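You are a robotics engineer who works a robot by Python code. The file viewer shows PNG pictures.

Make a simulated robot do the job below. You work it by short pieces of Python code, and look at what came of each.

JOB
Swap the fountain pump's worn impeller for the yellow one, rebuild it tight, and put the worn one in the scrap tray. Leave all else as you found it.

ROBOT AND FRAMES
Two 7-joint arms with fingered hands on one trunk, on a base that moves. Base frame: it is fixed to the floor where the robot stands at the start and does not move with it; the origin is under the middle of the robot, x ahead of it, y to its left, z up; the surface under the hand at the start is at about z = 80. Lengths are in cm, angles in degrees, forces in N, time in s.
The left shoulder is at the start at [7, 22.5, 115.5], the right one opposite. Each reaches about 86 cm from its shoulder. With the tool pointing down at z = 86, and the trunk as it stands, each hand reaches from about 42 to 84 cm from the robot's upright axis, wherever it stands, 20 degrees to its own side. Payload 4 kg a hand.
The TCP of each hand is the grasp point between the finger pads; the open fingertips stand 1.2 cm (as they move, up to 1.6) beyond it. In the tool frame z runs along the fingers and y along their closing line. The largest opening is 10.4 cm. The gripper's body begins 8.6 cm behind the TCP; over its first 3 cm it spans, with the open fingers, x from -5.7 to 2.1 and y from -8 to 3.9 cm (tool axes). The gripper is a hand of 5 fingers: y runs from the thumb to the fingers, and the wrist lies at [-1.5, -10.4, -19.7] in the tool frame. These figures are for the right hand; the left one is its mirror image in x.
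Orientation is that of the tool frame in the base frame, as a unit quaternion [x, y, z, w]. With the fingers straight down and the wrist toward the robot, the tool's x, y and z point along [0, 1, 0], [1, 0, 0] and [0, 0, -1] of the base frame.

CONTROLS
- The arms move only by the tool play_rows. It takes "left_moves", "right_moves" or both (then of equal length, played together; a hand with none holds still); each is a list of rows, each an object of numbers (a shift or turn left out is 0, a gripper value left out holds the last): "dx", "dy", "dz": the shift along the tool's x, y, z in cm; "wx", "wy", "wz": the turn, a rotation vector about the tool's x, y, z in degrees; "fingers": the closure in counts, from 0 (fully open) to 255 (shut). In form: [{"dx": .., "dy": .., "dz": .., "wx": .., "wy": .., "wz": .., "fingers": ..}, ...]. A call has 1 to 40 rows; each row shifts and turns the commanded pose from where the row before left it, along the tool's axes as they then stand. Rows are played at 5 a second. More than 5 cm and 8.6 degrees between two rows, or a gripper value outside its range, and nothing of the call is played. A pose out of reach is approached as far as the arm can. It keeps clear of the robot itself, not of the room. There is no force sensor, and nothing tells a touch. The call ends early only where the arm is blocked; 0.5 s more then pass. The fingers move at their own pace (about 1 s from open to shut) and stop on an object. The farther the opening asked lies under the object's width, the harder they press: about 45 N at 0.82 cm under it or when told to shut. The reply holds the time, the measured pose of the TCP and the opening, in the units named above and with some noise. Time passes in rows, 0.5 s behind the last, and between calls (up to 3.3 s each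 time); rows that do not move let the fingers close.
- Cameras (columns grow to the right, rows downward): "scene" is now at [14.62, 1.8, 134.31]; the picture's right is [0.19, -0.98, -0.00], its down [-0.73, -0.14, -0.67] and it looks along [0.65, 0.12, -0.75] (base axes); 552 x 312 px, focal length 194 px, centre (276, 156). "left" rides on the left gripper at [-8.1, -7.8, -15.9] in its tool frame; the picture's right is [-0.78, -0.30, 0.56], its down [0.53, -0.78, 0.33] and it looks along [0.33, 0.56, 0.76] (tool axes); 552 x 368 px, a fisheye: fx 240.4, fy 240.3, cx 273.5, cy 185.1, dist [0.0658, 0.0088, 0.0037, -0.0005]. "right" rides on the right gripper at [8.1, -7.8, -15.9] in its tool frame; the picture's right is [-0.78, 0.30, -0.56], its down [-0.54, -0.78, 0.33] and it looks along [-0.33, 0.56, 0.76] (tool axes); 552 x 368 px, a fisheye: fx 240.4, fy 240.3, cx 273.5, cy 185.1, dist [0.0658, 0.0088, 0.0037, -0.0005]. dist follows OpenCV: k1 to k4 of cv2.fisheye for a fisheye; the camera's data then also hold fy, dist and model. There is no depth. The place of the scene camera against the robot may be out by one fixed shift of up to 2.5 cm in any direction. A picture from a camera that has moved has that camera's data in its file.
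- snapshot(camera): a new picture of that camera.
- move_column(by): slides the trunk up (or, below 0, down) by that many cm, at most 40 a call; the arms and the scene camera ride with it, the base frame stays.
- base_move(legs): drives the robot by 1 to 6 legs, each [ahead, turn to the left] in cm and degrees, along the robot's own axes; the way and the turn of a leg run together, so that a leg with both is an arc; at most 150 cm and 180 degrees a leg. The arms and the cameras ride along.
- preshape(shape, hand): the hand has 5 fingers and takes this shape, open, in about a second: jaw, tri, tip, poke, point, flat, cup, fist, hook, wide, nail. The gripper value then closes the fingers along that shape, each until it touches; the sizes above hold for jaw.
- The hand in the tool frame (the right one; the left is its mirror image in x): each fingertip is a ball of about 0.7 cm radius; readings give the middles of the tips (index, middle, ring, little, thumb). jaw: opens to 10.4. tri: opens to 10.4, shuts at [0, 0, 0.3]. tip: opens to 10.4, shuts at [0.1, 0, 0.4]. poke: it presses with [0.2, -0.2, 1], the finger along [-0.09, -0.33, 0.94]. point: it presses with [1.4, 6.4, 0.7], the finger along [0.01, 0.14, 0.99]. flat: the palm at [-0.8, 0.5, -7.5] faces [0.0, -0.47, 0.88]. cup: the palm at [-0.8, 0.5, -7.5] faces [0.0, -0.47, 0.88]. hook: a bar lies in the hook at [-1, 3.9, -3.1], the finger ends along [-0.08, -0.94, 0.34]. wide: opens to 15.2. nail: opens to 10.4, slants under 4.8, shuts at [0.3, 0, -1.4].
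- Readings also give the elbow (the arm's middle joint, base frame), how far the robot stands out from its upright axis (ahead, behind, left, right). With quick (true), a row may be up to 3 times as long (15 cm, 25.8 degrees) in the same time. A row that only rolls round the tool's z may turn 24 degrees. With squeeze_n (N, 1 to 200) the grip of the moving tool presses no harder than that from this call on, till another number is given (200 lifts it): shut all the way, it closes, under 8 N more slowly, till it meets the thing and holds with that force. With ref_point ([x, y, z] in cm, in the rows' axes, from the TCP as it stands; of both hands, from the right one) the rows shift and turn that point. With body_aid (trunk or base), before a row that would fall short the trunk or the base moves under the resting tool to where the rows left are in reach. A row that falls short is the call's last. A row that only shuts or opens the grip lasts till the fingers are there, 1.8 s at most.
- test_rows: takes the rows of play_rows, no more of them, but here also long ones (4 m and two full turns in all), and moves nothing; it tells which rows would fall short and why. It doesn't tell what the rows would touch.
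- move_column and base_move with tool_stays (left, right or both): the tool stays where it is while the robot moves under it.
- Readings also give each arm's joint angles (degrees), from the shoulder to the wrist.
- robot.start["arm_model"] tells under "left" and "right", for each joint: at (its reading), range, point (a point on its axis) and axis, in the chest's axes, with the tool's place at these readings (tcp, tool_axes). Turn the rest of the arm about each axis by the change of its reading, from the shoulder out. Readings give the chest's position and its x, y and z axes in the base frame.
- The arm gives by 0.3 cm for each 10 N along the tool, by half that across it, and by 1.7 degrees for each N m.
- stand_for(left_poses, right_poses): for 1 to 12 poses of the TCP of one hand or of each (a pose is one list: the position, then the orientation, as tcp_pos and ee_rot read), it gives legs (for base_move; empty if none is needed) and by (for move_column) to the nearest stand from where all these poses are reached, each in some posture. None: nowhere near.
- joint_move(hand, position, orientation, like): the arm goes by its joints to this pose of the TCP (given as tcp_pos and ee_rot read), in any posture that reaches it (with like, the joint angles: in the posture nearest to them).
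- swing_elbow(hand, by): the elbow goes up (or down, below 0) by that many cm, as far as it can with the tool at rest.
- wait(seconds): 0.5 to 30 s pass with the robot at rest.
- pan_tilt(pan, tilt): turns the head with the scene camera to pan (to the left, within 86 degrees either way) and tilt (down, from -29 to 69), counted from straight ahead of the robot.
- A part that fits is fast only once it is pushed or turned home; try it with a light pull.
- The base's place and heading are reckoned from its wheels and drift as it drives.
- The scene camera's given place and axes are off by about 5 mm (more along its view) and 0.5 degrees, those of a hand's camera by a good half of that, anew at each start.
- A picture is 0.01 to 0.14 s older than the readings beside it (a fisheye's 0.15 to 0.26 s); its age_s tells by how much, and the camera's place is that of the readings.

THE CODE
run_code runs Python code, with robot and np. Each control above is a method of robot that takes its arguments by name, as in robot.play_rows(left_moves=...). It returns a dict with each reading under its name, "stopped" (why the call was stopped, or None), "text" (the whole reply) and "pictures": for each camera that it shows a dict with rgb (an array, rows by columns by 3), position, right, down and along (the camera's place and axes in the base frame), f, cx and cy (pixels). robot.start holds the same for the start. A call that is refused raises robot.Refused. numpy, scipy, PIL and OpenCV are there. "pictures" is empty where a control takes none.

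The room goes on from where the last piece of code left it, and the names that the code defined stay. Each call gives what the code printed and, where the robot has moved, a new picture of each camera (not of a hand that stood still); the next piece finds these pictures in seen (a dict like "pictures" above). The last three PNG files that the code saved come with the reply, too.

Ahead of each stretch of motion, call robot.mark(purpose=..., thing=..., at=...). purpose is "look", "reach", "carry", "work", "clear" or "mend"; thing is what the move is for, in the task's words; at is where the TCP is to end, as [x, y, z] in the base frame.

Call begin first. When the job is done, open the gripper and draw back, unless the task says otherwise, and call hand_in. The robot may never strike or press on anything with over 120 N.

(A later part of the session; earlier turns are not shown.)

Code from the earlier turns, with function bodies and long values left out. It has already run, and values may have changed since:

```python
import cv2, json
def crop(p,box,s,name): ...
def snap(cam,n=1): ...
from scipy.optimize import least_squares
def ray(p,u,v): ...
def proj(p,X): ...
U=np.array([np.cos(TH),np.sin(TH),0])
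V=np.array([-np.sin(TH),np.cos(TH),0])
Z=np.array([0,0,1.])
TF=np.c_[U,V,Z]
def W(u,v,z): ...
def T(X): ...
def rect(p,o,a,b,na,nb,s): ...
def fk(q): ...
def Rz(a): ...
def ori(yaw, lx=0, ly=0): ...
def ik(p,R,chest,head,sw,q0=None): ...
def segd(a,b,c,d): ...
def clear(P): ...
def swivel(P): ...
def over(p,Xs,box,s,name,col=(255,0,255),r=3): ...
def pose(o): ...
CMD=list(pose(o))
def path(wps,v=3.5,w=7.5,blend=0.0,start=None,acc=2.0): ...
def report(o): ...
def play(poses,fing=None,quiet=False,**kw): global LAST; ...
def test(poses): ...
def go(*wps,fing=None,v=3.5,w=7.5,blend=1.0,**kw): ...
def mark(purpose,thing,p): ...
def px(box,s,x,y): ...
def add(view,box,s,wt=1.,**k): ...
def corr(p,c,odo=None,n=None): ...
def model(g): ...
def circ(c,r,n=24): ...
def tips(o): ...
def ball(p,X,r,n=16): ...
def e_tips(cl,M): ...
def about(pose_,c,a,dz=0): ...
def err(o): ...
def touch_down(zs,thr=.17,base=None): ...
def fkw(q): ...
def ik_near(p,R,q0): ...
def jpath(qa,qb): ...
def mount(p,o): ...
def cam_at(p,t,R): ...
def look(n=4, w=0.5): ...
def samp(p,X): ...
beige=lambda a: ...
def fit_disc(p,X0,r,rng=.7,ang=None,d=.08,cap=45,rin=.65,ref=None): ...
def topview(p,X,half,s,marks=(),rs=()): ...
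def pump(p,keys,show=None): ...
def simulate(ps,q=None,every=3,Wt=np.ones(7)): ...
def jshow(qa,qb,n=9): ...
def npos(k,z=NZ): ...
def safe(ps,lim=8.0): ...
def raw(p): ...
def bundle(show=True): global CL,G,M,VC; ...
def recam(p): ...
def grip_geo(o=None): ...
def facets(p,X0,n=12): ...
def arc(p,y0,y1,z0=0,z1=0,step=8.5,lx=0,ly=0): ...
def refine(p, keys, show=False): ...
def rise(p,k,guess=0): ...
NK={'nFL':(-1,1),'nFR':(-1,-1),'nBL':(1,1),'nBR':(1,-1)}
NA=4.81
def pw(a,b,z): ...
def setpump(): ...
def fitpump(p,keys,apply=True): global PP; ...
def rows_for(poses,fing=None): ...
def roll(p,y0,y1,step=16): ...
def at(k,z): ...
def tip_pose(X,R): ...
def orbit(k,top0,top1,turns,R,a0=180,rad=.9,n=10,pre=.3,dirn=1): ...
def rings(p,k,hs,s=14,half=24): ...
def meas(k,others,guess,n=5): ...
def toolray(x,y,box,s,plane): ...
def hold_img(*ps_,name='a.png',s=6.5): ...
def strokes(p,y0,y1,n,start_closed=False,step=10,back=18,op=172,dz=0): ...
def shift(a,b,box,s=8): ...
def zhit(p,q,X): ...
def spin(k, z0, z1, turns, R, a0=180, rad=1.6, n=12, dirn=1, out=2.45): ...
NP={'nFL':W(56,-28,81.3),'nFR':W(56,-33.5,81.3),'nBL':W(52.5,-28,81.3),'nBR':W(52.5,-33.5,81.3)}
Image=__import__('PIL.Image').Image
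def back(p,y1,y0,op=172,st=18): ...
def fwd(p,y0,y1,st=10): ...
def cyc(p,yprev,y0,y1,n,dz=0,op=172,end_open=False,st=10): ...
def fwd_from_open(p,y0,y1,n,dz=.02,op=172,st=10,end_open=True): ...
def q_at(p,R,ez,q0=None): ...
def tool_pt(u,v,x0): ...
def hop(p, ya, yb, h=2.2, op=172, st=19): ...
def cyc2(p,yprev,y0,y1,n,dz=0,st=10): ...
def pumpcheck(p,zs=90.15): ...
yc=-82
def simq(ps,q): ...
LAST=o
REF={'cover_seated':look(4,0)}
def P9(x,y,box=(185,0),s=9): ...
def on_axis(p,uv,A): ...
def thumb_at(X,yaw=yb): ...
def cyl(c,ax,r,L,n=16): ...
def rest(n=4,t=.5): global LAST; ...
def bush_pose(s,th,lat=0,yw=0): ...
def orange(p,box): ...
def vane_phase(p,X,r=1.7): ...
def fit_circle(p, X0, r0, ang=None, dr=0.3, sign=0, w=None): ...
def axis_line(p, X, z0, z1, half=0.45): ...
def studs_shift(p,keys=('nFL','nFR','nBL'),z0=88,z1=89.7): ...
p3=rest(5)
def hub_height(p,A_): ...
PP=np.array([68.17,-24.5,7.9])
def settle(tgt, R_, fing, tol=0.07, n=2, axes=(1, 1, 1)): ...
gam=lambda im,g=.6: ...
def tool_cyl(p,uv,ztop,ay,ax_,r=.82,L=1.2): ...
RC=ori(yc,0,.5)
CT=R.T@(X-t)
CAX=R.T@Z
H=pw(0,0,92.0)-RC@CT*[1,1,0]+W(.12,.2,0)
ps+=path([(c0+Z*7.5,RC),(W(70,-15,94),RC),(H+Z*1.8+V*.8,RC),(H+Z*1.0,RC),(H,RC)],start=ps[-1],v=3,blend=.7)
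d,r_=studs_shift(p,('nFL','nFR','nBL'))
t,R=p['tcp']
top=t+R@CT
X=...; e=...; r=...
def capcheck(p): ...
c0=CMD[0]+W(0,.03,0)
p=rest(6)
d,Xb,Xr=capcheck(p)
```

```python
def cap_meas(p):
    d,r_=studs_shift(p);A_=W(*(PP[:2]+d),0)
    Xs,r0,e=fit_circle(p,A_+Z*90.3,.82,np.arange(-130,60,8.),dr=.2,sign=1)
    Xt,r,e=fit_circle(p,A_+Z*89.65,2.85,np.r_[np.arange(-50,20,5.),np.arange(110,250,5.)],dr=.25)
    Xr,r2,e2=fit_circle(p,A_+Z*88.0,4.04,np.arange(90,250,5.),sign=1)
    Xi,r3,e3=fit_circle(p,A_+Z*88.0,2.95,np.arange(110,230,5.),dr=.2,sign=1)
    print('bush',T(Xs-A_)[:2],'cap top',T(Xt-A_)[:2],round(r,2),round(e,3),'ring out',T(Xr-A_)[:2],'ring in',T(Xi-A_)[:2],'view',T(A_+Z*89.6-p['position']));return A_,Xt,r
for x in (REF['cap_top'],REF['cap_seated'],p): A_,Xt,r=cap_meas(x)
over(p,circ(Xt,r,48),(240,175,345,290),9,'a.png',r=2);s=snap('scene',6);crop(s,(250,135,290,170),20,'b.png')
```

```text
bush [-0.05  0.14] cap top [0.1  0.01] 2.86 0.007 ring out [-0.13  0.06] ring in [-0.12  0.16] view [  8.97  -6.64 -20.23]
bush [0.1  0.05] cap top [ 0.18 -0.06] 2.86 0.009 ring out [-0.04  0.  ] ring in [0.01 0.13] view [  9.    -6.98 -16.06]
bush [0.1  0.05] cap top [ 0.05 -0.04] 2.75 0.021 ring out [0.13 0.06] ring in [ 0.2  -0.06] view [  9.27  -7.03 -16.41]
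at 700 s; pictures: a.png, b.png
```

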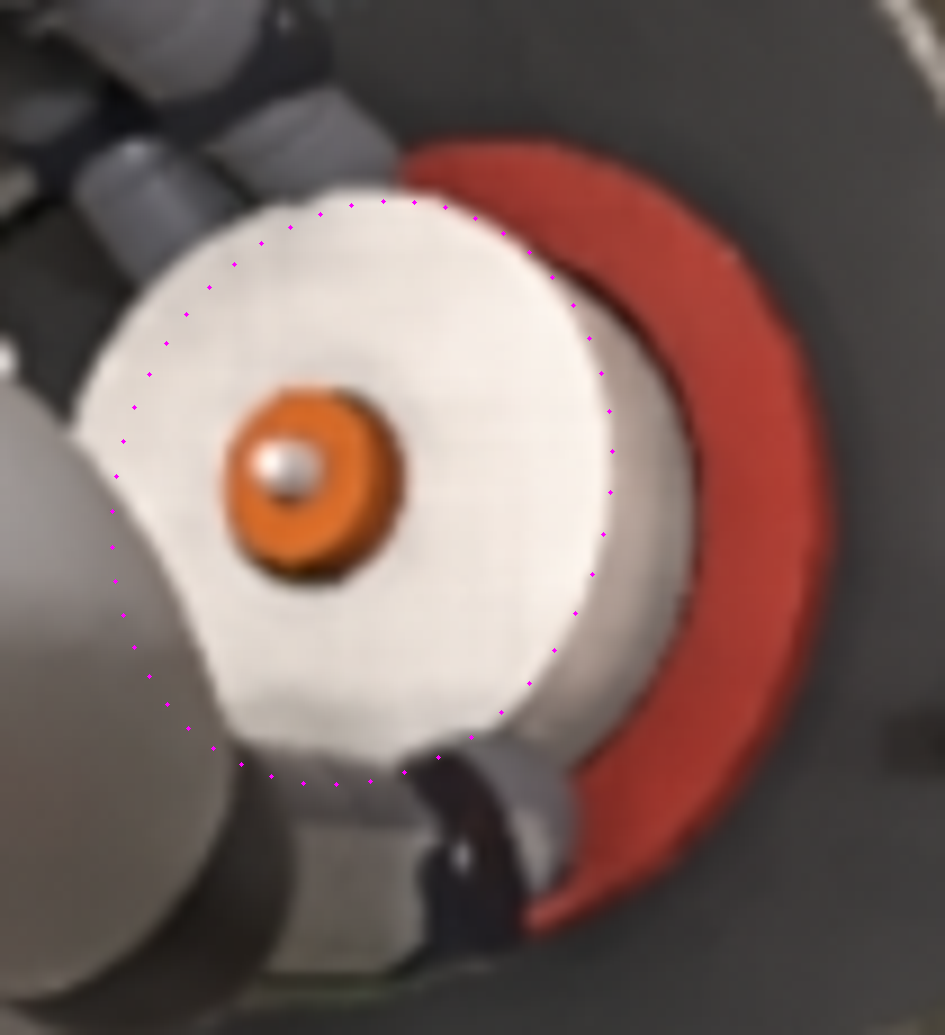

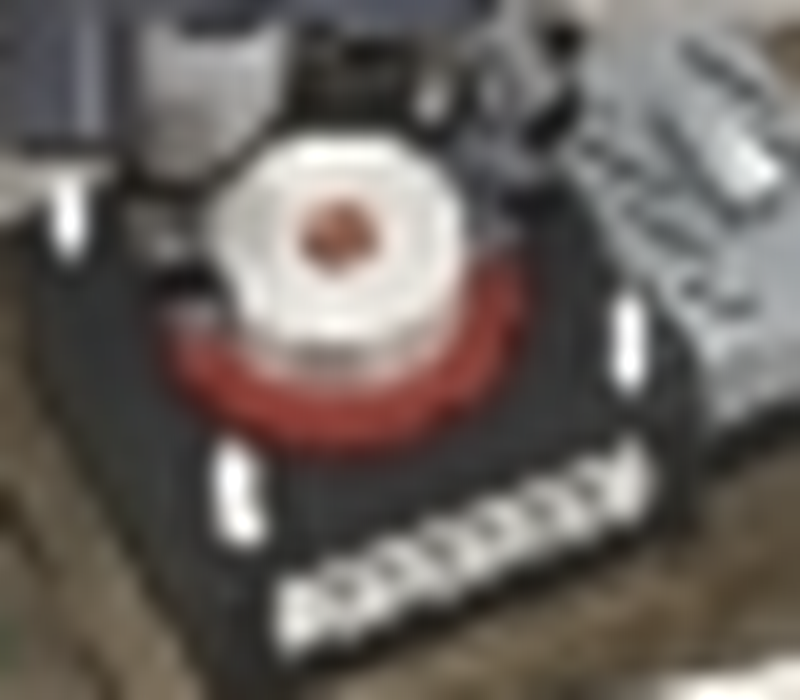

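```python
c1=CMD[0].copy()
mark('mend','white impeller cap',c1+Z*1.15)
o=play([(c1+Z*z,RC) for z in (.6,1.15)],255);grip_geo()
p=rest(6);report(LAST)
def edge_pts(p,X,r,ang,dr=.3,axis=None):
    th=np.radians(ang);e1,e2=(U,V) if axis is None else (U-axis*(U@axis),V-axis*(V@axis));D_=np.cos(th)[:,None]*e1+np.sin(th)[:,None]*e2
    rr=np.arange(r-dr,r+dr,.01);A_=samp(p,X+D_[:,None]*rr[None,:,None]);g=np.linalg.norm(np.gradient(cv2.GaussianBlur(A_.astype(np.float32),(9,1),2),axis=1),axis=-1)
    ww=np.maximum(g-.6*g.max(1,keepdims=True),1e-9);e=(ww*rr).sum(1)/ww.sum(1);return proj(p,X+D_*e[:,None])
def fit_cap(p,top0,Hc=2.08,rc=2.865):
    x=np.r_[T(top0),0,0]
    for it in range(3):
        top=W(*x[:3]);ax=Z+U*x[3]+V*x[4];ax/=np.linalg.norm(ax)
        e1=edge_pts(p,top,rc,np.r_[np.arange(-35,15,4.),np.arange(130,255,4.)],.3/(1+it*.5),ax);e2=edge_pts(p,top-ax*Hc,rc,np.arange(125,205,4.),.25/(1+it*.5),ax)
        def res(x):
            top=W(*x[:3]);ax=Z+U*x[3]+V*x[4];ax/=np.linalg.norm(ax);o=[]
            for E,c in ((e1,top),(e2,top-ax*Hc)):
                for u,v in E:
                    o_,d=ray(p,u,v);Y=o_+d*((c-o_)@ax)/(d@ax);o.append((np.linalg.norm(Y-c)-rc)/.02)
            return np.r_[o,(x[2]-top0[2])/.1]
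        s=least_squares(res,x,loss='cauchy');x=s.x
    top=W(*x[:3]);ax=Z+U*x[3]+V*x[4];ax/=np.linalg.norm(ax)
    print('cap top',x[:3],'tilt u,v',np.degrees(x[3:]),'bottom',T(top-ax*Hc),'res',np.median(np.abs(s.fun))*.02);return top,ax
g=REF['cap_grip'];fit_cap(g,g['tcp'][0]+g['tcp'][1]@CT)
t,R=p['tcp'];top,ax=fit_cap(p,t+R@CT)
d,r_=studs_shift(p);A_=W(*(PP[:2]+d),0);Xr,r2,e2=fit_circle(p,A_+Z*88.0,4.04,np.arange(90,250,5.),sign=1);Xi,r3,e3=fit_circle(p,A_+Z*88.0,2.95,np.arange(110,220,5.),dr=.15,sign=1);print('shaft',T(A_),'ring',T(Xr),T(Xi))
over(p,cyl(top-ax*1.04,ax,2.865,2.08,48)+circ(Xr,4.04,48),(240,175,345,290),9,'a.png',r=2);
```

```text
t 700.9 stop None tcp [ 68.16 -24.45  90.28] err [-0.04 -0.03 -0.12] rot [ 0.02 -0.25 -0.07] w 4.92 elbow [ 50.8  10.9 119.1] q [17.0, 59.4, -26.6, 70.8, 84.9, -41.5, -35.1] chest z 135.33
  tips [[-0.83, 2.97, 0.42], [0.9, 3.25, 0.43], [0.12, -3.43, 0.31]] centre [ 0.55 -0.1 ] R 3.36 windup 1.0
t 701.4 stop None tcp [ 68.16 -24.46  90.27] err [-0.04 -0.05 -0.13] rot [ 0.02 -0.25 -0.07] w 4.92 elbow [ 50.8  10.9 119.1] q [17.0, 59.3, -26.6, 70.8, 85.0, -41.6, -35.1] chest z 135.34
cap top [71.53 -8.28 85.57] tilt u,v [ 1.63 -0.46] bottom [71.47 -8.26 83.49] res 0.012809994974791294
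cap top [ 68.3  -24.31  90.58] tilt u,v [-1.13 -0.31] bottom [ 68.34 -24.29  88.5 ] res 0.010323940477334093
shaft [ 68.18 -24.55   0.  ] ring [ 68.18 -24.37  88.  ] [ 68.3  -24.42  88.  ]
at 701 s; pictures: scene, left, a.png
```

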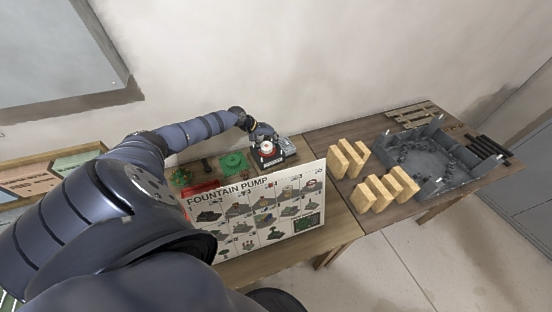

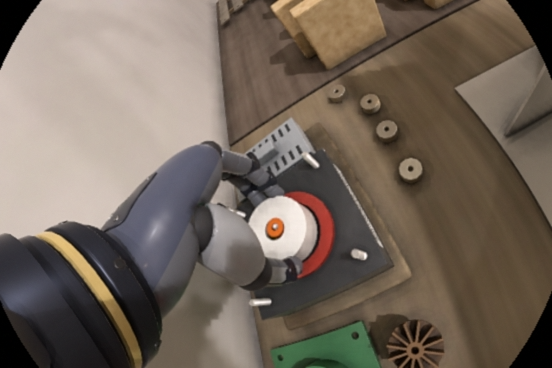

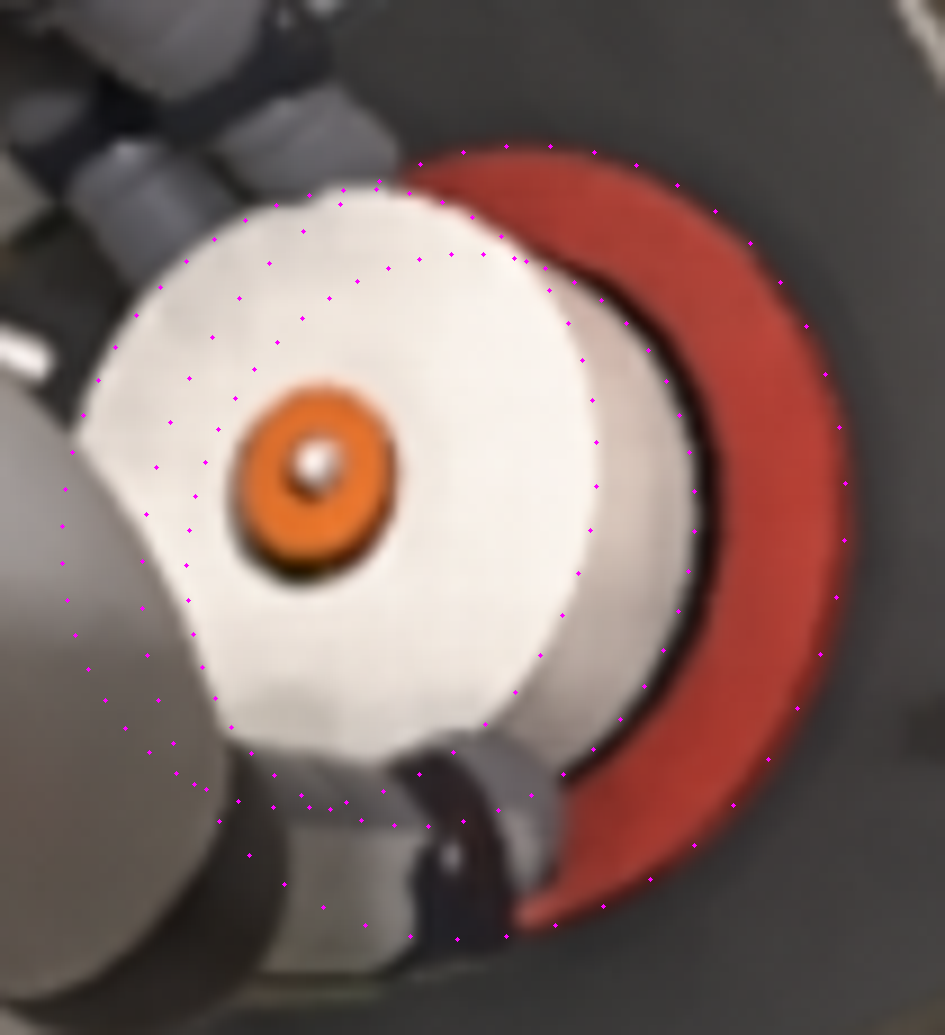

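```python
RC2=ori(yc,2.7,.5);c2=CMD[0]+W(-.12,-.1,0)
o=play([(c2-Z*.1,RC2)],255)
p=rest(6);report(LAST);t,R=p['tcp'];top,ax=fit_cap(p,t+R@CT+Z*.15)
d,r_=studs_shift(p);A_=W(*(PP[:2]+d),0);Xr,r2,e2=fit_circle(p,A_+Z*88.0,4.04,np.arange(90,250,5.),sign=1);Xi,r3,e3=fit_circle(p,A_+Z*88.0,2.95,np.arange(110,220,5.),dr=.15,sign=1);print('shaft',T(A_),'ring',T(Xr),T(Xi))
over(p,cyl(top-ax*1.04,ax,2.865,2.08,48)+circ(Xr,4.04,48),(240,175,345,290),9,'a.png',r=2);
```

```text
t 702.3 stop None tcp [ 68.1  -24.42  90.37] err [0.02 0.09 0.07] rot [-0.04 -0.26  0.29] w 4.9 elbow [ 50.9  10.1 118.7] q [18.0, 58.2, -26.0, 68.3, 87.8, -43.7, -37.3] chest z 135.34
t 702.8 stop None tcp [ 68.11 -24.42  90.36] err [0.03 0.09 0.06] rot [-0.04 -0.26  0.29] w 4.9 elbow [ 50.9  10.1 118.7] q [18.0, 58.2, -26.0, 68.4, 87.8, -43.7, -37.2] chest z 135.34
cap top [ 68.3  -24.31  90.5 ] tilt u,v [0.42 0.51] bottom [ 68.29 -24.33  88.42] res 0.011509164987708598
shaft [ 68.22 -24.29   0.  ] ring [ 68.32 -24.17  88.  ] [ 68.37 -24.23  88.  ]
at 703 s; pictures: scene, a.png
```

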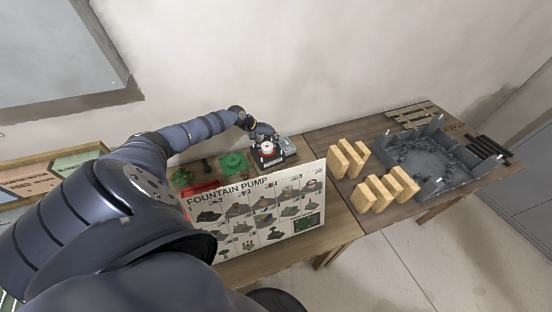

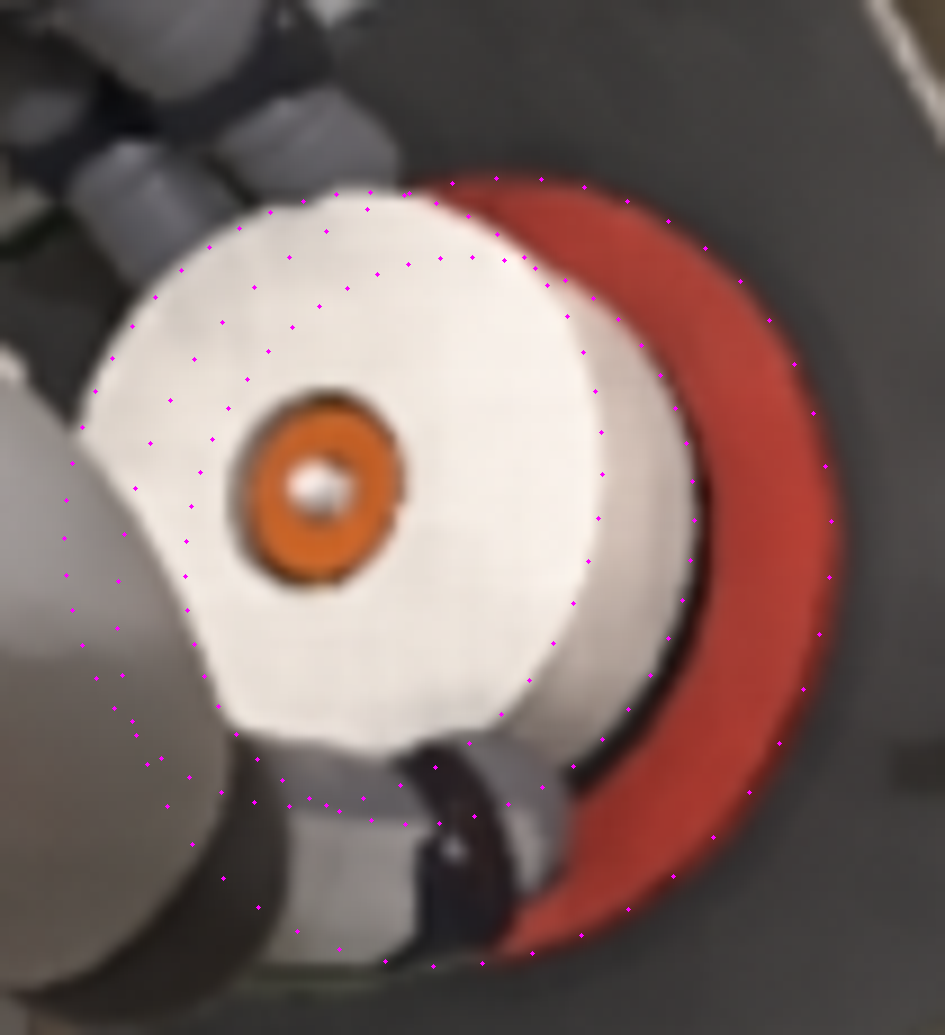

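```python
c3=CMD[0]+W(-.02,.1,0)
mark('work','white impeller cap',c3-Z*.95)
o=play([(c3-Z*z,RC2) for z in (.12,.35,.6,.8,.95)],255);grip_geo()
p=rest(6);report(LAST);t,R=p['tcp'];top,ax=fit_cap(p,t+R@CT+Z*.1)
d,r_=studs_shift(p);A_=W(*(PP[:2]+d),0);Xr,r2,e2=fit_circle(p,A_+Z*88.0,4.04,np.arange(90,250,5.),sign=1);print('shaft',T(A_),'ring',T(Xr))
Image.fromarray(np.hstack([over(x,[],(240,175,345,290),5.5,None) for x in (REF['cap_seated'],p)])).save('a.png')
```

```text
t 704.2 stop None tcp [ 68.05 -24.56  89.71] err [-0.01 -0.15  0.36] rot [-0.04 -0.26  0.29] w 4.9 elbow [ 50.8   9.9 118.2] q [18.0, 57.4, -26.0, 67.3, 87.9, -43.3, -38.3] chest z 135.34
  tips [[-0.83, 2.97, 0.42], [0.9, 3.25, 0.43], [0.09, -3.44, 0.24]] centre [ 0.55 -0.1 ] R 3.37 windup 0.0
t 704.7 stop None tcp [ 68.04 -24.53  89.68] err [-0.02 -0.12  0.33] rot [-0.04 -0.26  0.29] w 4.9 elbow [ 50.8   9.9 118.2] q [17.9, 57.5, -26.0, 67.3, 87.9, -43.4, -38.4] chest z 135.34
cap top [ 68.33 -24.56  89.72] tilt u,v [-1.07  0.7 ] bottom [ 68.37 -24.58  87.64] res 0.014743531794978892
shaft [ 68.17 -24.51   0.  ] ring [ 68.34 -24.41  88.  ]
at 705 s; pictures: scene, left, a.png
```

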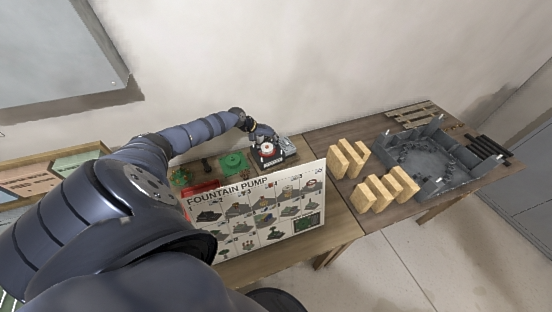

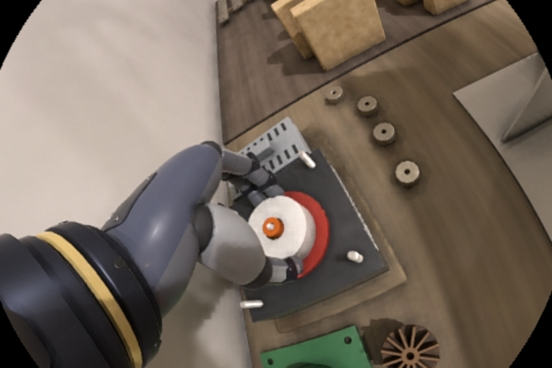

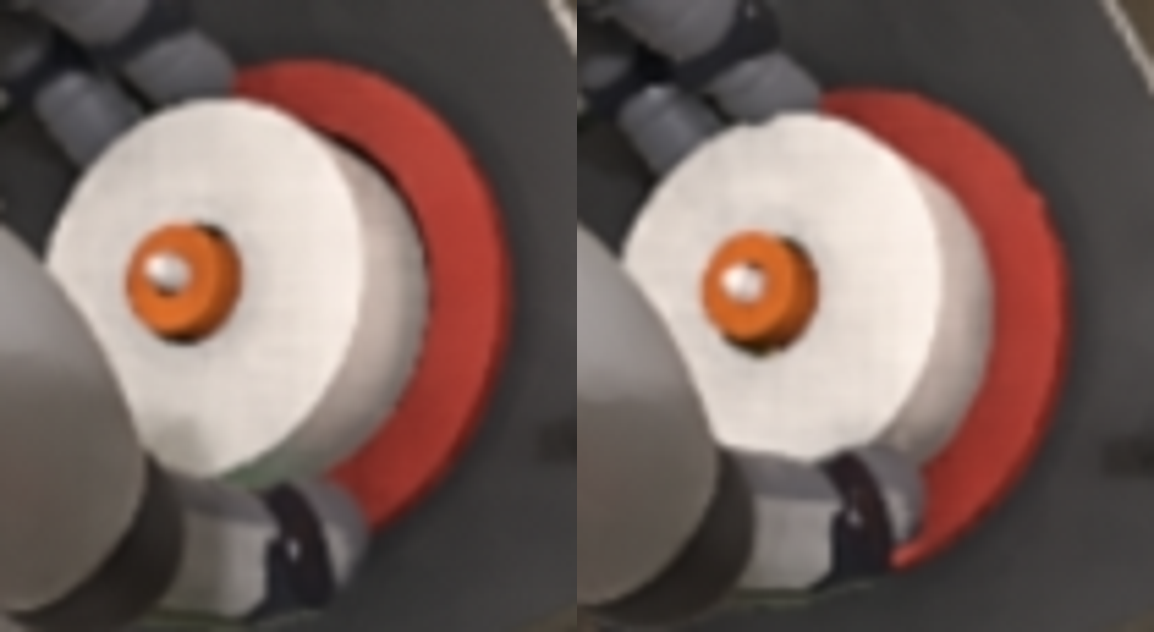

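```python
c4=CMD[0].copy()
mark('clear','white impeller cap',c4+Z*4)
o=play([(c4+Z*.2,RC2)]*2,[255,75],quiet=True)
o=play(path([(c4+Z*4.1,ori(yc))],v=1.8),70)
p=rest(6);report(LAST)
for x in (REF['cap_top'],p):
    d,r_=studs_shift(x);A_=W(*(PP[:2]+d),0);top,ax=fit_cap(x,A_+Z*89.65,Hc=1.65);Xr,r2,e2=fit_circle(x,A_+Z*88.0,4.04,np.arange(90,250,5.),sign=1);print('   shaft',T(A_),'ring',T(Xr))
Image.fromarray(np.hstack([over(x,[],(262,190,360,290),6,None) for x in (REF['cap_top'],p)])).save('a.png')
```

```text
t 707.4 stop None tcp [ 67.84 -24.29  93.55] err [-0.22  0.12  0.1 ] rot [ 0.23 -0.01  0.4 ] w 7.6 elbow [ 52.   11.8 121.1] q [17.8, 63.7, -28.0, 75.9, 84.4, -42.8, -29.0] chest z 135.31
t 707.9 stop None tcp [ 67.83 -24.3   93.52] err [-0.23  0.12  0.07] rot [0.23 0.1  0.4 ] w 7.6 elbow [ 52.1  11.6 121. ] q [17.8, 63.6, -27.9, 75.8, 84.5, -42.9, -29.2] chest z 135.31
cap top [ 68.15 -24.26  90.16] tilt u,v [ 2.72 -2.12] bottom [ 68.07 -24.2   88.52] res 0.01471195746209375
   shaft [ 68.24 -24.5    0.  ] ring [ 68.11 -24.44  88.  ]
cap top [ 67.93 -24.34  90.25] tilt u,v [ 1.78 -2.24] bottom [ 67.88 -24.28  88.61] res 0.016720605615389683
   shaft [ 68.08 -24.45   0.  ] ring [ 68.14 -24.4   88.  ]
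at 708 s; pictures: scene, left, a.png
```

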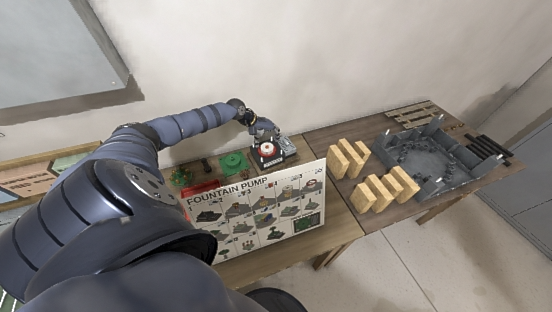

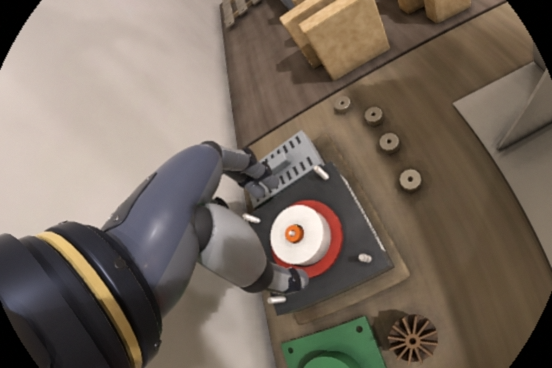

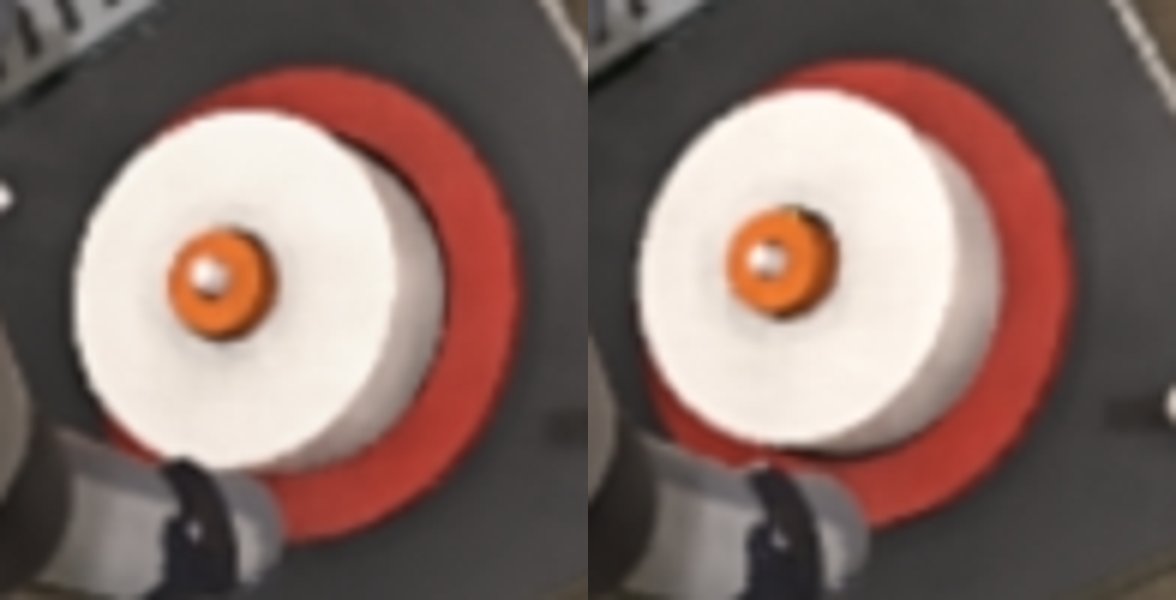

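```python
CV=W(71.42,-8.28,82.35);R0=ori(yc)
mark('reach','pump cover',CV)
ps=path([(W(70.8,-11,92.5),R0),(CV+Z*6,R0),(CV+Z*2.2,R0)],blend=1.0)
ps+=[(CV+Z*z,R0) for z in (1.3,.5,0)]
o=play(safe(ps),45)
p=rest(6);report(LAST);REF['open_side2']=p
Image.fromarray(np.hstack([over(x,[],(195,10,300,105),6,None) for x in (REF['open_side'],p)])).save('a.png')
def cover_fit(p,x0,ztop,holes=('nFL','nFR','nBL')):
    # hole centres on the cover's top face, by their dark discs
    Xs=[]
    for kk in holes:
        X0=W(x0[0],x0[1],ztop)+TF@Rz(x0[2])@np.r_[np.array(NK[kk])*NA,0]
        a=np.linspace(-.6,.6,25);C_=X0+a[:,None,None]*U+a[None,:,None]*V;th=np.linspace(0,2*np.pi,24,endpoint=False);D_=np.cos(th)[:,None]*U+np.sin(th)[:,None]*V
        sc=(samp(p,C_[:,:,None]+D_*.58)[...,1]-samp(p,C_[:,:,None]+D_*.32)[...,1]).mean(-1);i,j=np.unravel_index(sc.argmax(),sc.shape);Xs.append(C_[i,j])
    Xs=np.array([T(x)[:2] for x in Xs]);A2=np.array([NK[kk] for kk in holes])*NA
    s=least_squares(lambda x:(x[:2]+x[3]*A2@Rz(x[2])[:2,:2].T-Xs).ravel(),np.r_[x0,1]);print('cover',s.x,'res',s.fun);return s.x,Xs
cv,Xs=cover_fit(p,(71.3,-8.27,7.9),80.85)
over(p,sum([circ(W(*x,80.85),.45,12) for x in Xs],[])+circ(W(cv[0],cv[1],83.6),3.45,36),(230,130,400,330),5,'b.png',r=2);
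```

```text
t 710.6 stop None tcp [71.29 -8.36 82.57] err [-0.13 -0.08  0.22] rot [0.23 0.1  0.4 ] w 8.7 elbow [ 48.8  16.3 118.3] q [-3.9, 59.8, -13.1, 56.2, 113.1, -40.2, -72.9] chest z 135.35
t 711.1 stop None tcp [71.29 -8.37 82.52] err [-0.13 -0.09  0.17] rot [0.23 0.1  0.4 ] w 8.7 elbow [ 48.7  16.1 118.5] q [-3.9, 59.7, -13.1, 56.1, 113.1, -40.2, -72.9] chest z 135.35
cover [71.57 -8.41  6.87  1.  ] res [ 0.01 -0.01 -0.01 -0.   -0.    0.01]
at 711 s; pictures: scene, left, a.png, b.png
```

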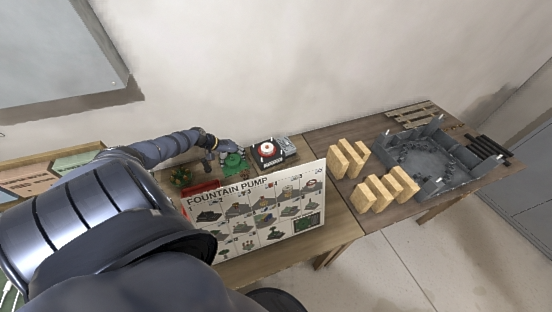

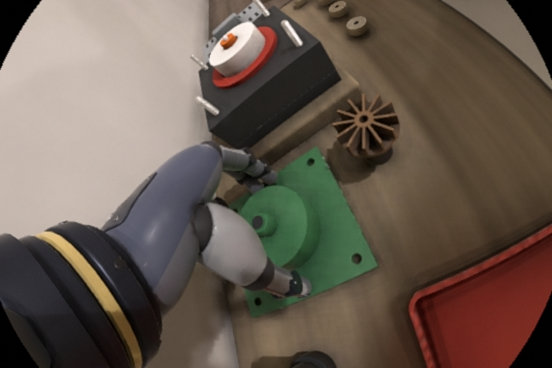

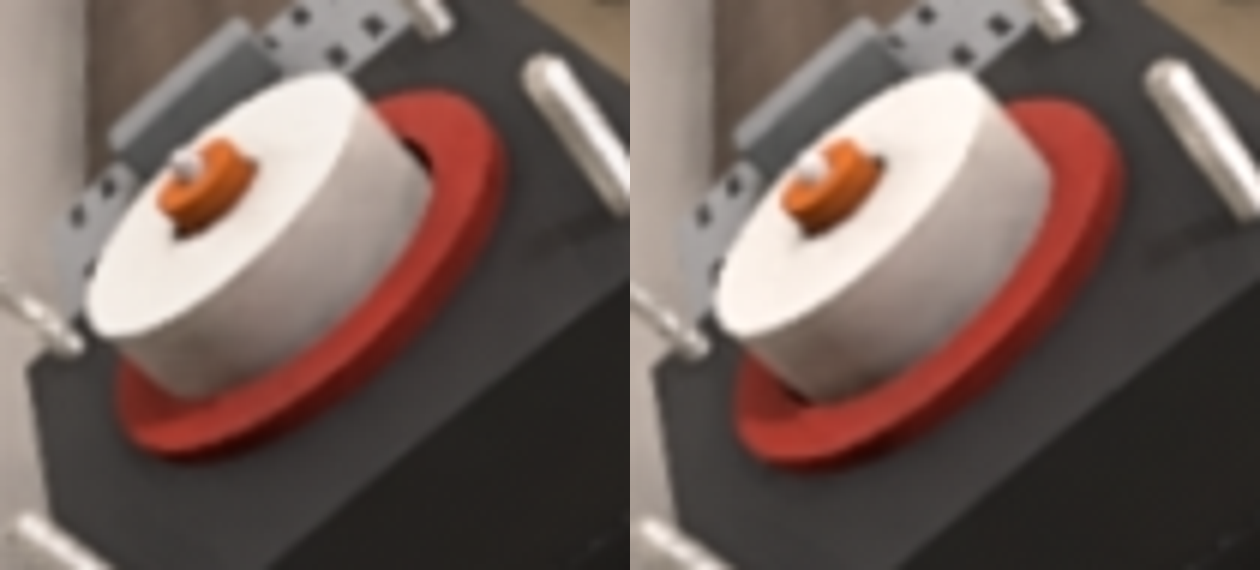

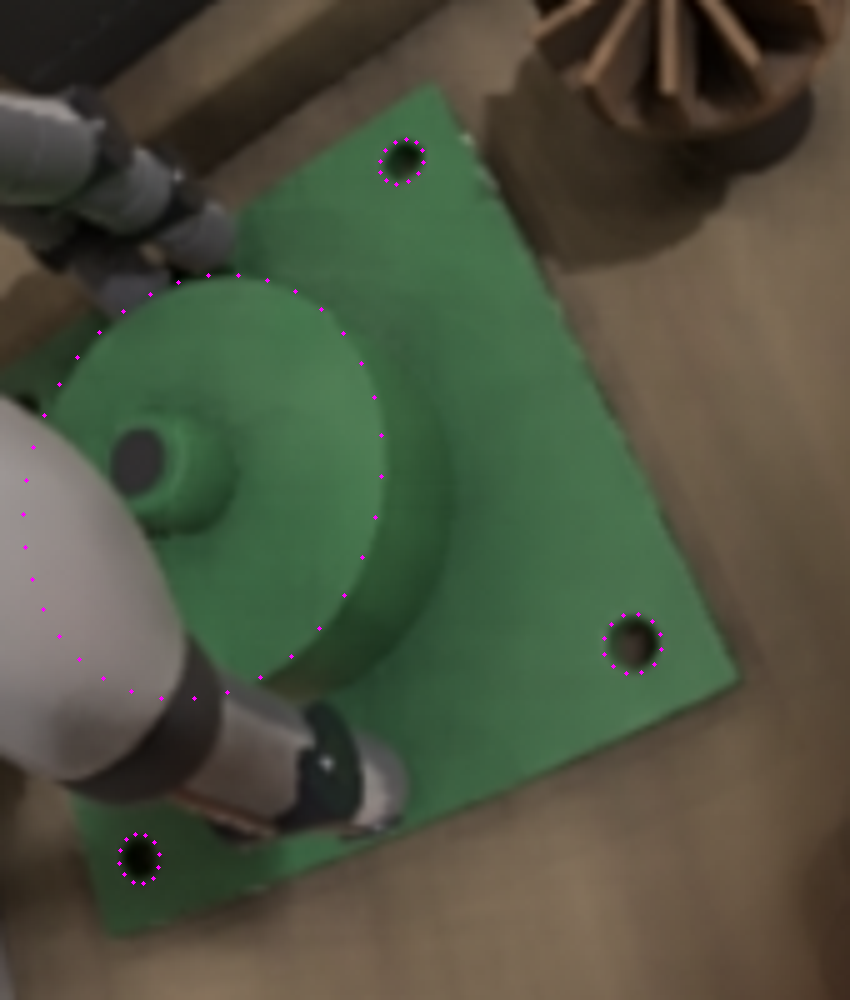

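```python
c0=CMD[0]+W(.25,-.03,-.05)
o=play([(c0,R0)]*3,[45,255,255],squeeze_n=14);grip_geo()
p=rest(5);REF['cover_grip']=p;cv,Xs=cover_fit(p,cv[:3],80.85);t,R=p['tcp'];print(T(t))
CVT=R.T@(W(cv[0],cv[1],80.85)-t);print(CVT)
RV=ori(yc+PP[2]-cv[2])
H=pw(0,0,91.9)-RV@CVT
mark('carry','pump cover',H-Z*3.1)
ps=[(c0+Z*z,R0) for z in (.5,1.5)]
ps+=path([(c0+Z*12,R0),(W(70,-14,96),RV),(H+Z*2.2+V*.8,RV),(H+Z*1.2,RV)],start=ps[-1],v=3,blend=.8)
print(simulate(ps,every=3))
```

```text
t 713.1 stop None tcp [71.55 -8.26 82.31] err [-0.12  0.05  0.01] rot [ 0.11 -0.01  0.29] w 6.02 elbow [ 48.8  16.  118.2] q [-3.0, 59.3, -13.2, 54.9, 113.0, -40.8, -73.7] chest z 135.34
  tips [[-0.95, 3.61, 0.42], [0.94, 3.66, 0.47], [0.02, -4.03, 0.3]] centre [ 0.09 -0.14] R 3.89 windup 0.0
cover [71.55 -8.16  6.7   0.99] res [-0.01 -0.01  0.    0.01  0.01  0.  ]
[71.55 -8.26 82.31]
[ 0.02 -0.1   1.46]
[71.7 -8.3 82.8] e 0.0 clr 14.2 elbow [ 49.  16. 118.] [ -3.  60. -13.  55. 113. -41. -74.]
[71.7 -8.3 88. ] e 0.0 clr 18.5 elbow [ 50.  19. 123.] [-12.  68.  -9.  66. 116. -39. -66.]
[ 71.1 -10.3  94.8] e 0.0 clr 23.5 elbow [ 52.  20. 129.] [-26.  80.  -1.  78. 122. -34. -57.]
[ 69.2 -18.2  95.8] e 0.01 clr 20.8 elbow [ 52.  16. 126.] [  3.  74. -20.  81.  98. -38. -35.]
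[ 68.2 -24.6  94.6] e 0.0 clr 16.3 elbow [ 52.  12. 121.] [ 18.  64. -27.  77.  83. -44. -27.]
(array([ 18.05,  63.95, -26.88,  76.63,  83.43, -43.96, -27.22]), np.float64(14.23073736580347))
at 714 s; pictures: scene, left
```

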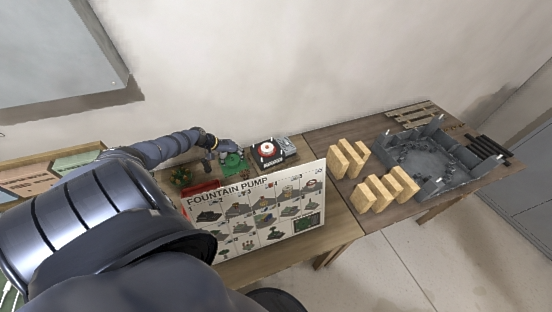

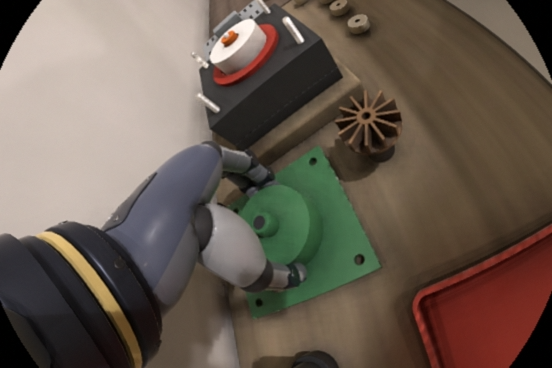

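```python
H=pw(0,0,91.6)-RV@CVT+W(.1,.08,0)
ps+=[(H+Z*.6,RV),(H,RV)]
o=play(safe(ps),255);grip_geo()
p=rest(6);report(LAST);t,R=p['tcp'];c_=t+R@CVT;cv2_,Xs=cover_fit(p,np.r_[T(c_)[:2],PP[2]],c_[2])
HC=[pw(a,b,87.6) for a,b in ((-6,6),(-6,-6),(6,6),(-6,0),(0,6),(-6,3),(3,6))]
over(p,HC+[at(x,90.1) for x in NK],(230,130,410,330),5,'a.png',r=2)
over(p3,HC+[at(x,90.1) for x in NK],(230,130,410,330),5,'b.png',r=2);
```

```text
t 717.1 stop None tcp [ 68.16 -24.61  93.  ] err [-0.11 -0.09 -0.06] rot [-0.22  0.12 -0.1 ] w 6.0 elbow [ 51.8  11.4 120.3] q [17.3, 62.4, -26.3, 75.2, 83.4, -43.4, -28.8] chest z 135.12
  tips [[-0.95, 3.61, 0.42], [0.94, 3.66, 0.47], [0.02, -4.03, 0.3]] centre [ 0.09 -0.14] R 3.89 windup 0.0
t 717.6 stop None tcp [ 68.17 -24.58  93.01] err [-0.09 -0.06 -0.05] rot [-0.34  0.13 -0.1 ] w 6.0 elbow [ 51.8  11.4 120.3] q [17.3, 62.4, -26.3, 75.3, 83.3, -43.3, -28.8] chest z 135.12
cover [ 68.19 -24.48   6.9    0.99] res [-0.02 -0.02 -0.    0.03  0.03 -0.  ]
at 718 s; pictures: scene, left, a.png, b.png
```

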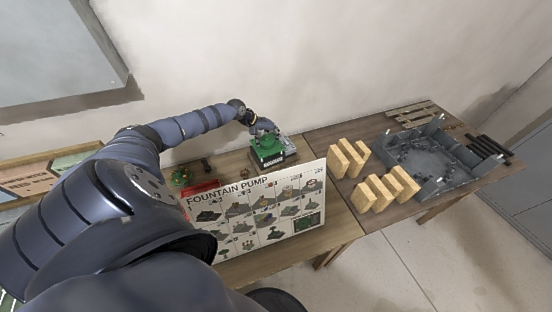

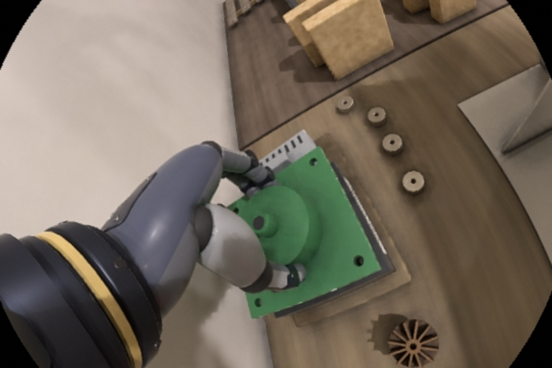

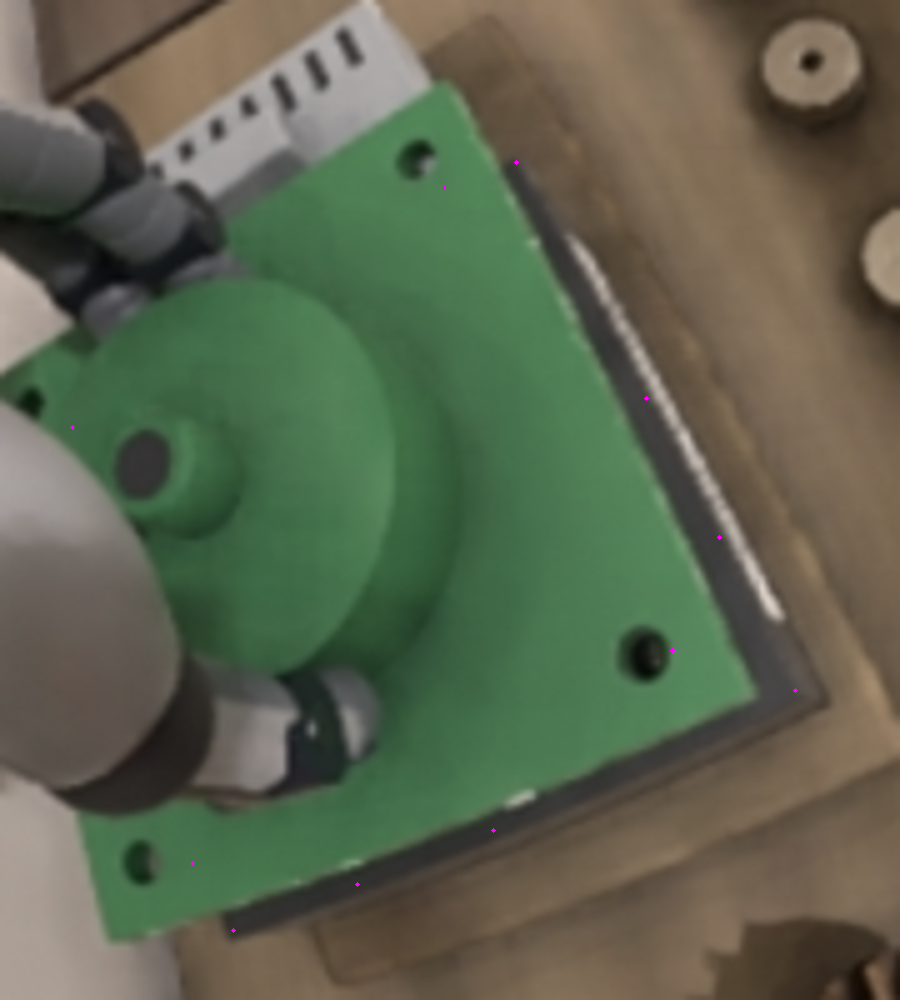

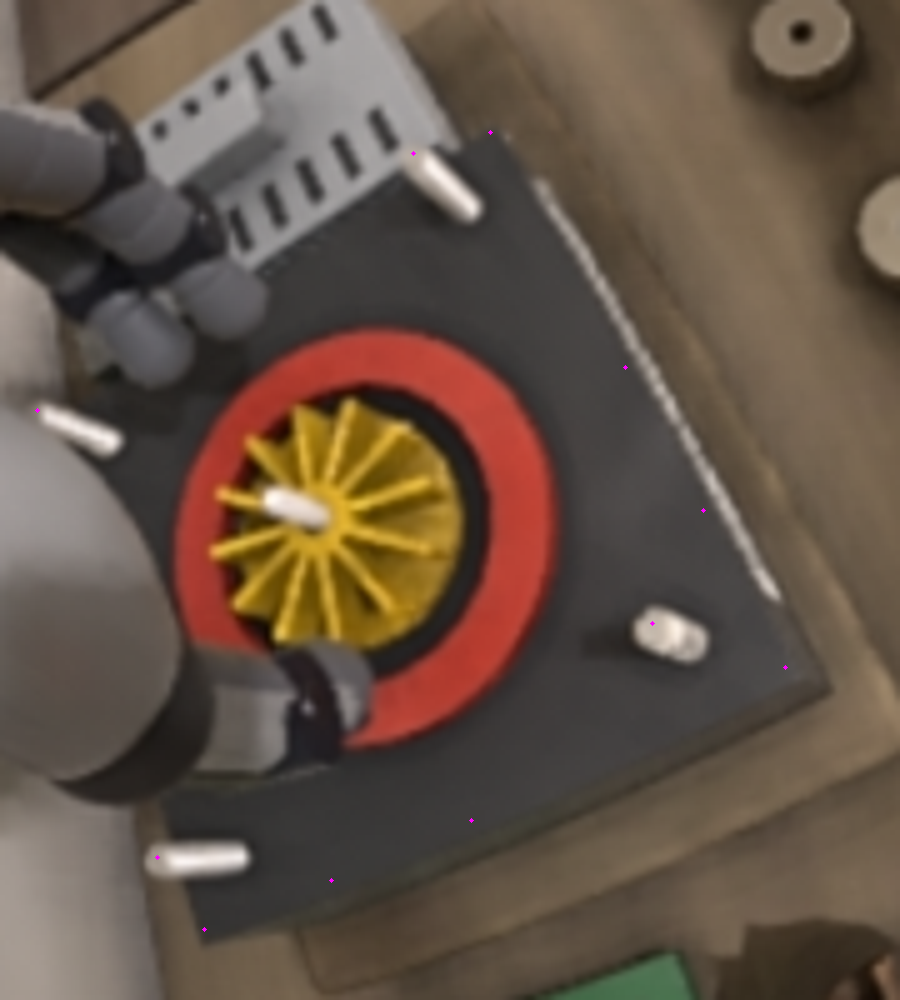

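```python
def pump_from_studs(p,keys=('nFL','nFR','nBL','nBR')):
    rows=[];
    for kk in keys:
        l,n,w_=axis_line(p,M[kk],88,89.5,.6)
        if .45<w_<.8: rows.append((kk,l,n))
    def res(x): return np.r_[[((x[:2]+Rz(x[2])[:2,:2]@(np.array(NK[kk])*NA)-T(M[kk])[:2])@n-l)/.02 for kk,l,n in rows],(x[2]-PP[2])/2]
    s=least_squares(res,PP);return s.x,s.fun[:-1]*.02
def stud_tops(p):
    return {kk:T(fit_disc(p,at(kk,90.05),.3,rng=.4,d=.07,rin=.3,cap=200)[0])[:2] for kk in ('nFL','nFR','nBL')}
for nm,x in (('p3',p3),('worn_top',REF['worn_top']),('side2',REF['open_side2']),('side3',REF['cover_grip'])): print(nm,pump_from_studs(x))
def nuts_in(p): return np.array([T(fit_disc(p,np.r_[NP[kk][:2],81.45],1.25,rng=.6)[0])[:2] for kk in ('nFL','nFR','nBL','nBR')])
n3,nn=nuts_in(p3),nuts_in(p);print(n3,nn-n3)
def plane_img(p,z,c,half,s=20): 
    n=int(2*half*s);return rect(p,np.r_[c[:2],z]+half*U+half*V,-V,-U,n,n,s)
ims=[plane_img(x,82.45,pw(0,-3,0),13,20) for x in (p3,p)]
Image.fromarray(gam(np.hstack(ims),.8)).save('a.png')
for nm,box in (('FL corner',(130,370,210,450)),('BL',(100,120,160,200))):
    pass
```

```text
p3 (array([ 68.14, -24.39,   8.02]), array([-0.01,  0.03,  0.03, -0.04]))
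worn_top (array([ 68.21, -24.5 ,   8.3 ]), array([-0.01,  0.04,  0.04, -0.05]))
side2 (array([ 68.16, -24.3 ,   7.42]), array([-0., -0.,  0.]))
side3 (array([ 68.18, -24.17,   7.93]), array([ 0.,  0., -0.]))
[[ 55.83 -27.94]
 [ 55.9  -33.84]
 [ 55.86 -38.88]
 [ 58.9  -43.59]] [[ 0.14 -0.07]
 [ 0.15 -0.06]
 [ 0.14 -0.05]
 [ 0.19 -0.11]]
at 718 s; pictures: a.png
```

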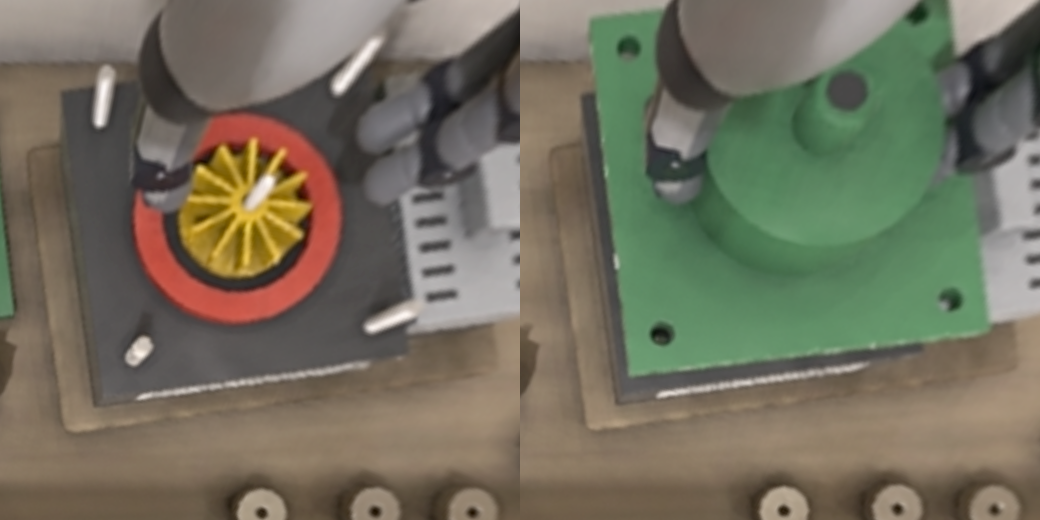

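```python
RV=ori(yc+PP[2]-cv[2]+.8);c0=CMD[0]+W(.08,.03,-.5)
mark('work','pump cover',c0-Z*2.35)
o=play([(c0+Z*.2,RV),(c0,RV)],255)
p=rest(6);report(LAST);t,R=p['tcp'];c_=t+R@CVT;cv2_,Xs=cover_fit(p,np.r_[T(c_)[:2],PP[2]],c_[2])
dn=(nuts_in(p)-n3)[:3].mean(0);print('pump',np.array([68.14,-24.39])+dn,'cover z',c_[2])
def hole_views(p,Xs,z,s=14):
    out=[]
    for x in Xs:
        u,v=np.round(proj(p,W(*x,z))[0]).astype(int);out.append(over(p,[],(u-12,v-12,u+12,v+12),s,None))
    return np.hstack(out)
Image.fromarray(gam(hole_views(p,Xs,c_[2]),.8)).save('a.png')
```

```text
t 718.2 stop None tcp [ 68.23 -24.54  92.62] err [-0.12 -0.04  0.06] rot [-0.23  0.12  0.16] w 6.0 elbow [ 51.8  11.4 119.8] q [17.3, 62.1, -26.4, 74.8, 82.6, -42.7, -27.8] chest z 135.12
t 718.7 stop None tcp [ 68.17 -24.54  92.6 ] err [-0.17 -0.05  0.04] rot [-0.23  0.12  0.16] w 6.0 elbow [ 51.8  11.4 119.8] q [17.2, 62.1, -26.4, 74.9, 82.5, -42.6, -27.7] chest z 135.12
cover [ 68.18 -24.43   7.83   0.99] res [-0.02 -0.02 -0.    0.03  0.03 -0.  ]
pump [ 68.16 -24.37] cover z 91.13960153125383
at 719 s; pictures: scene, left, a.png
```

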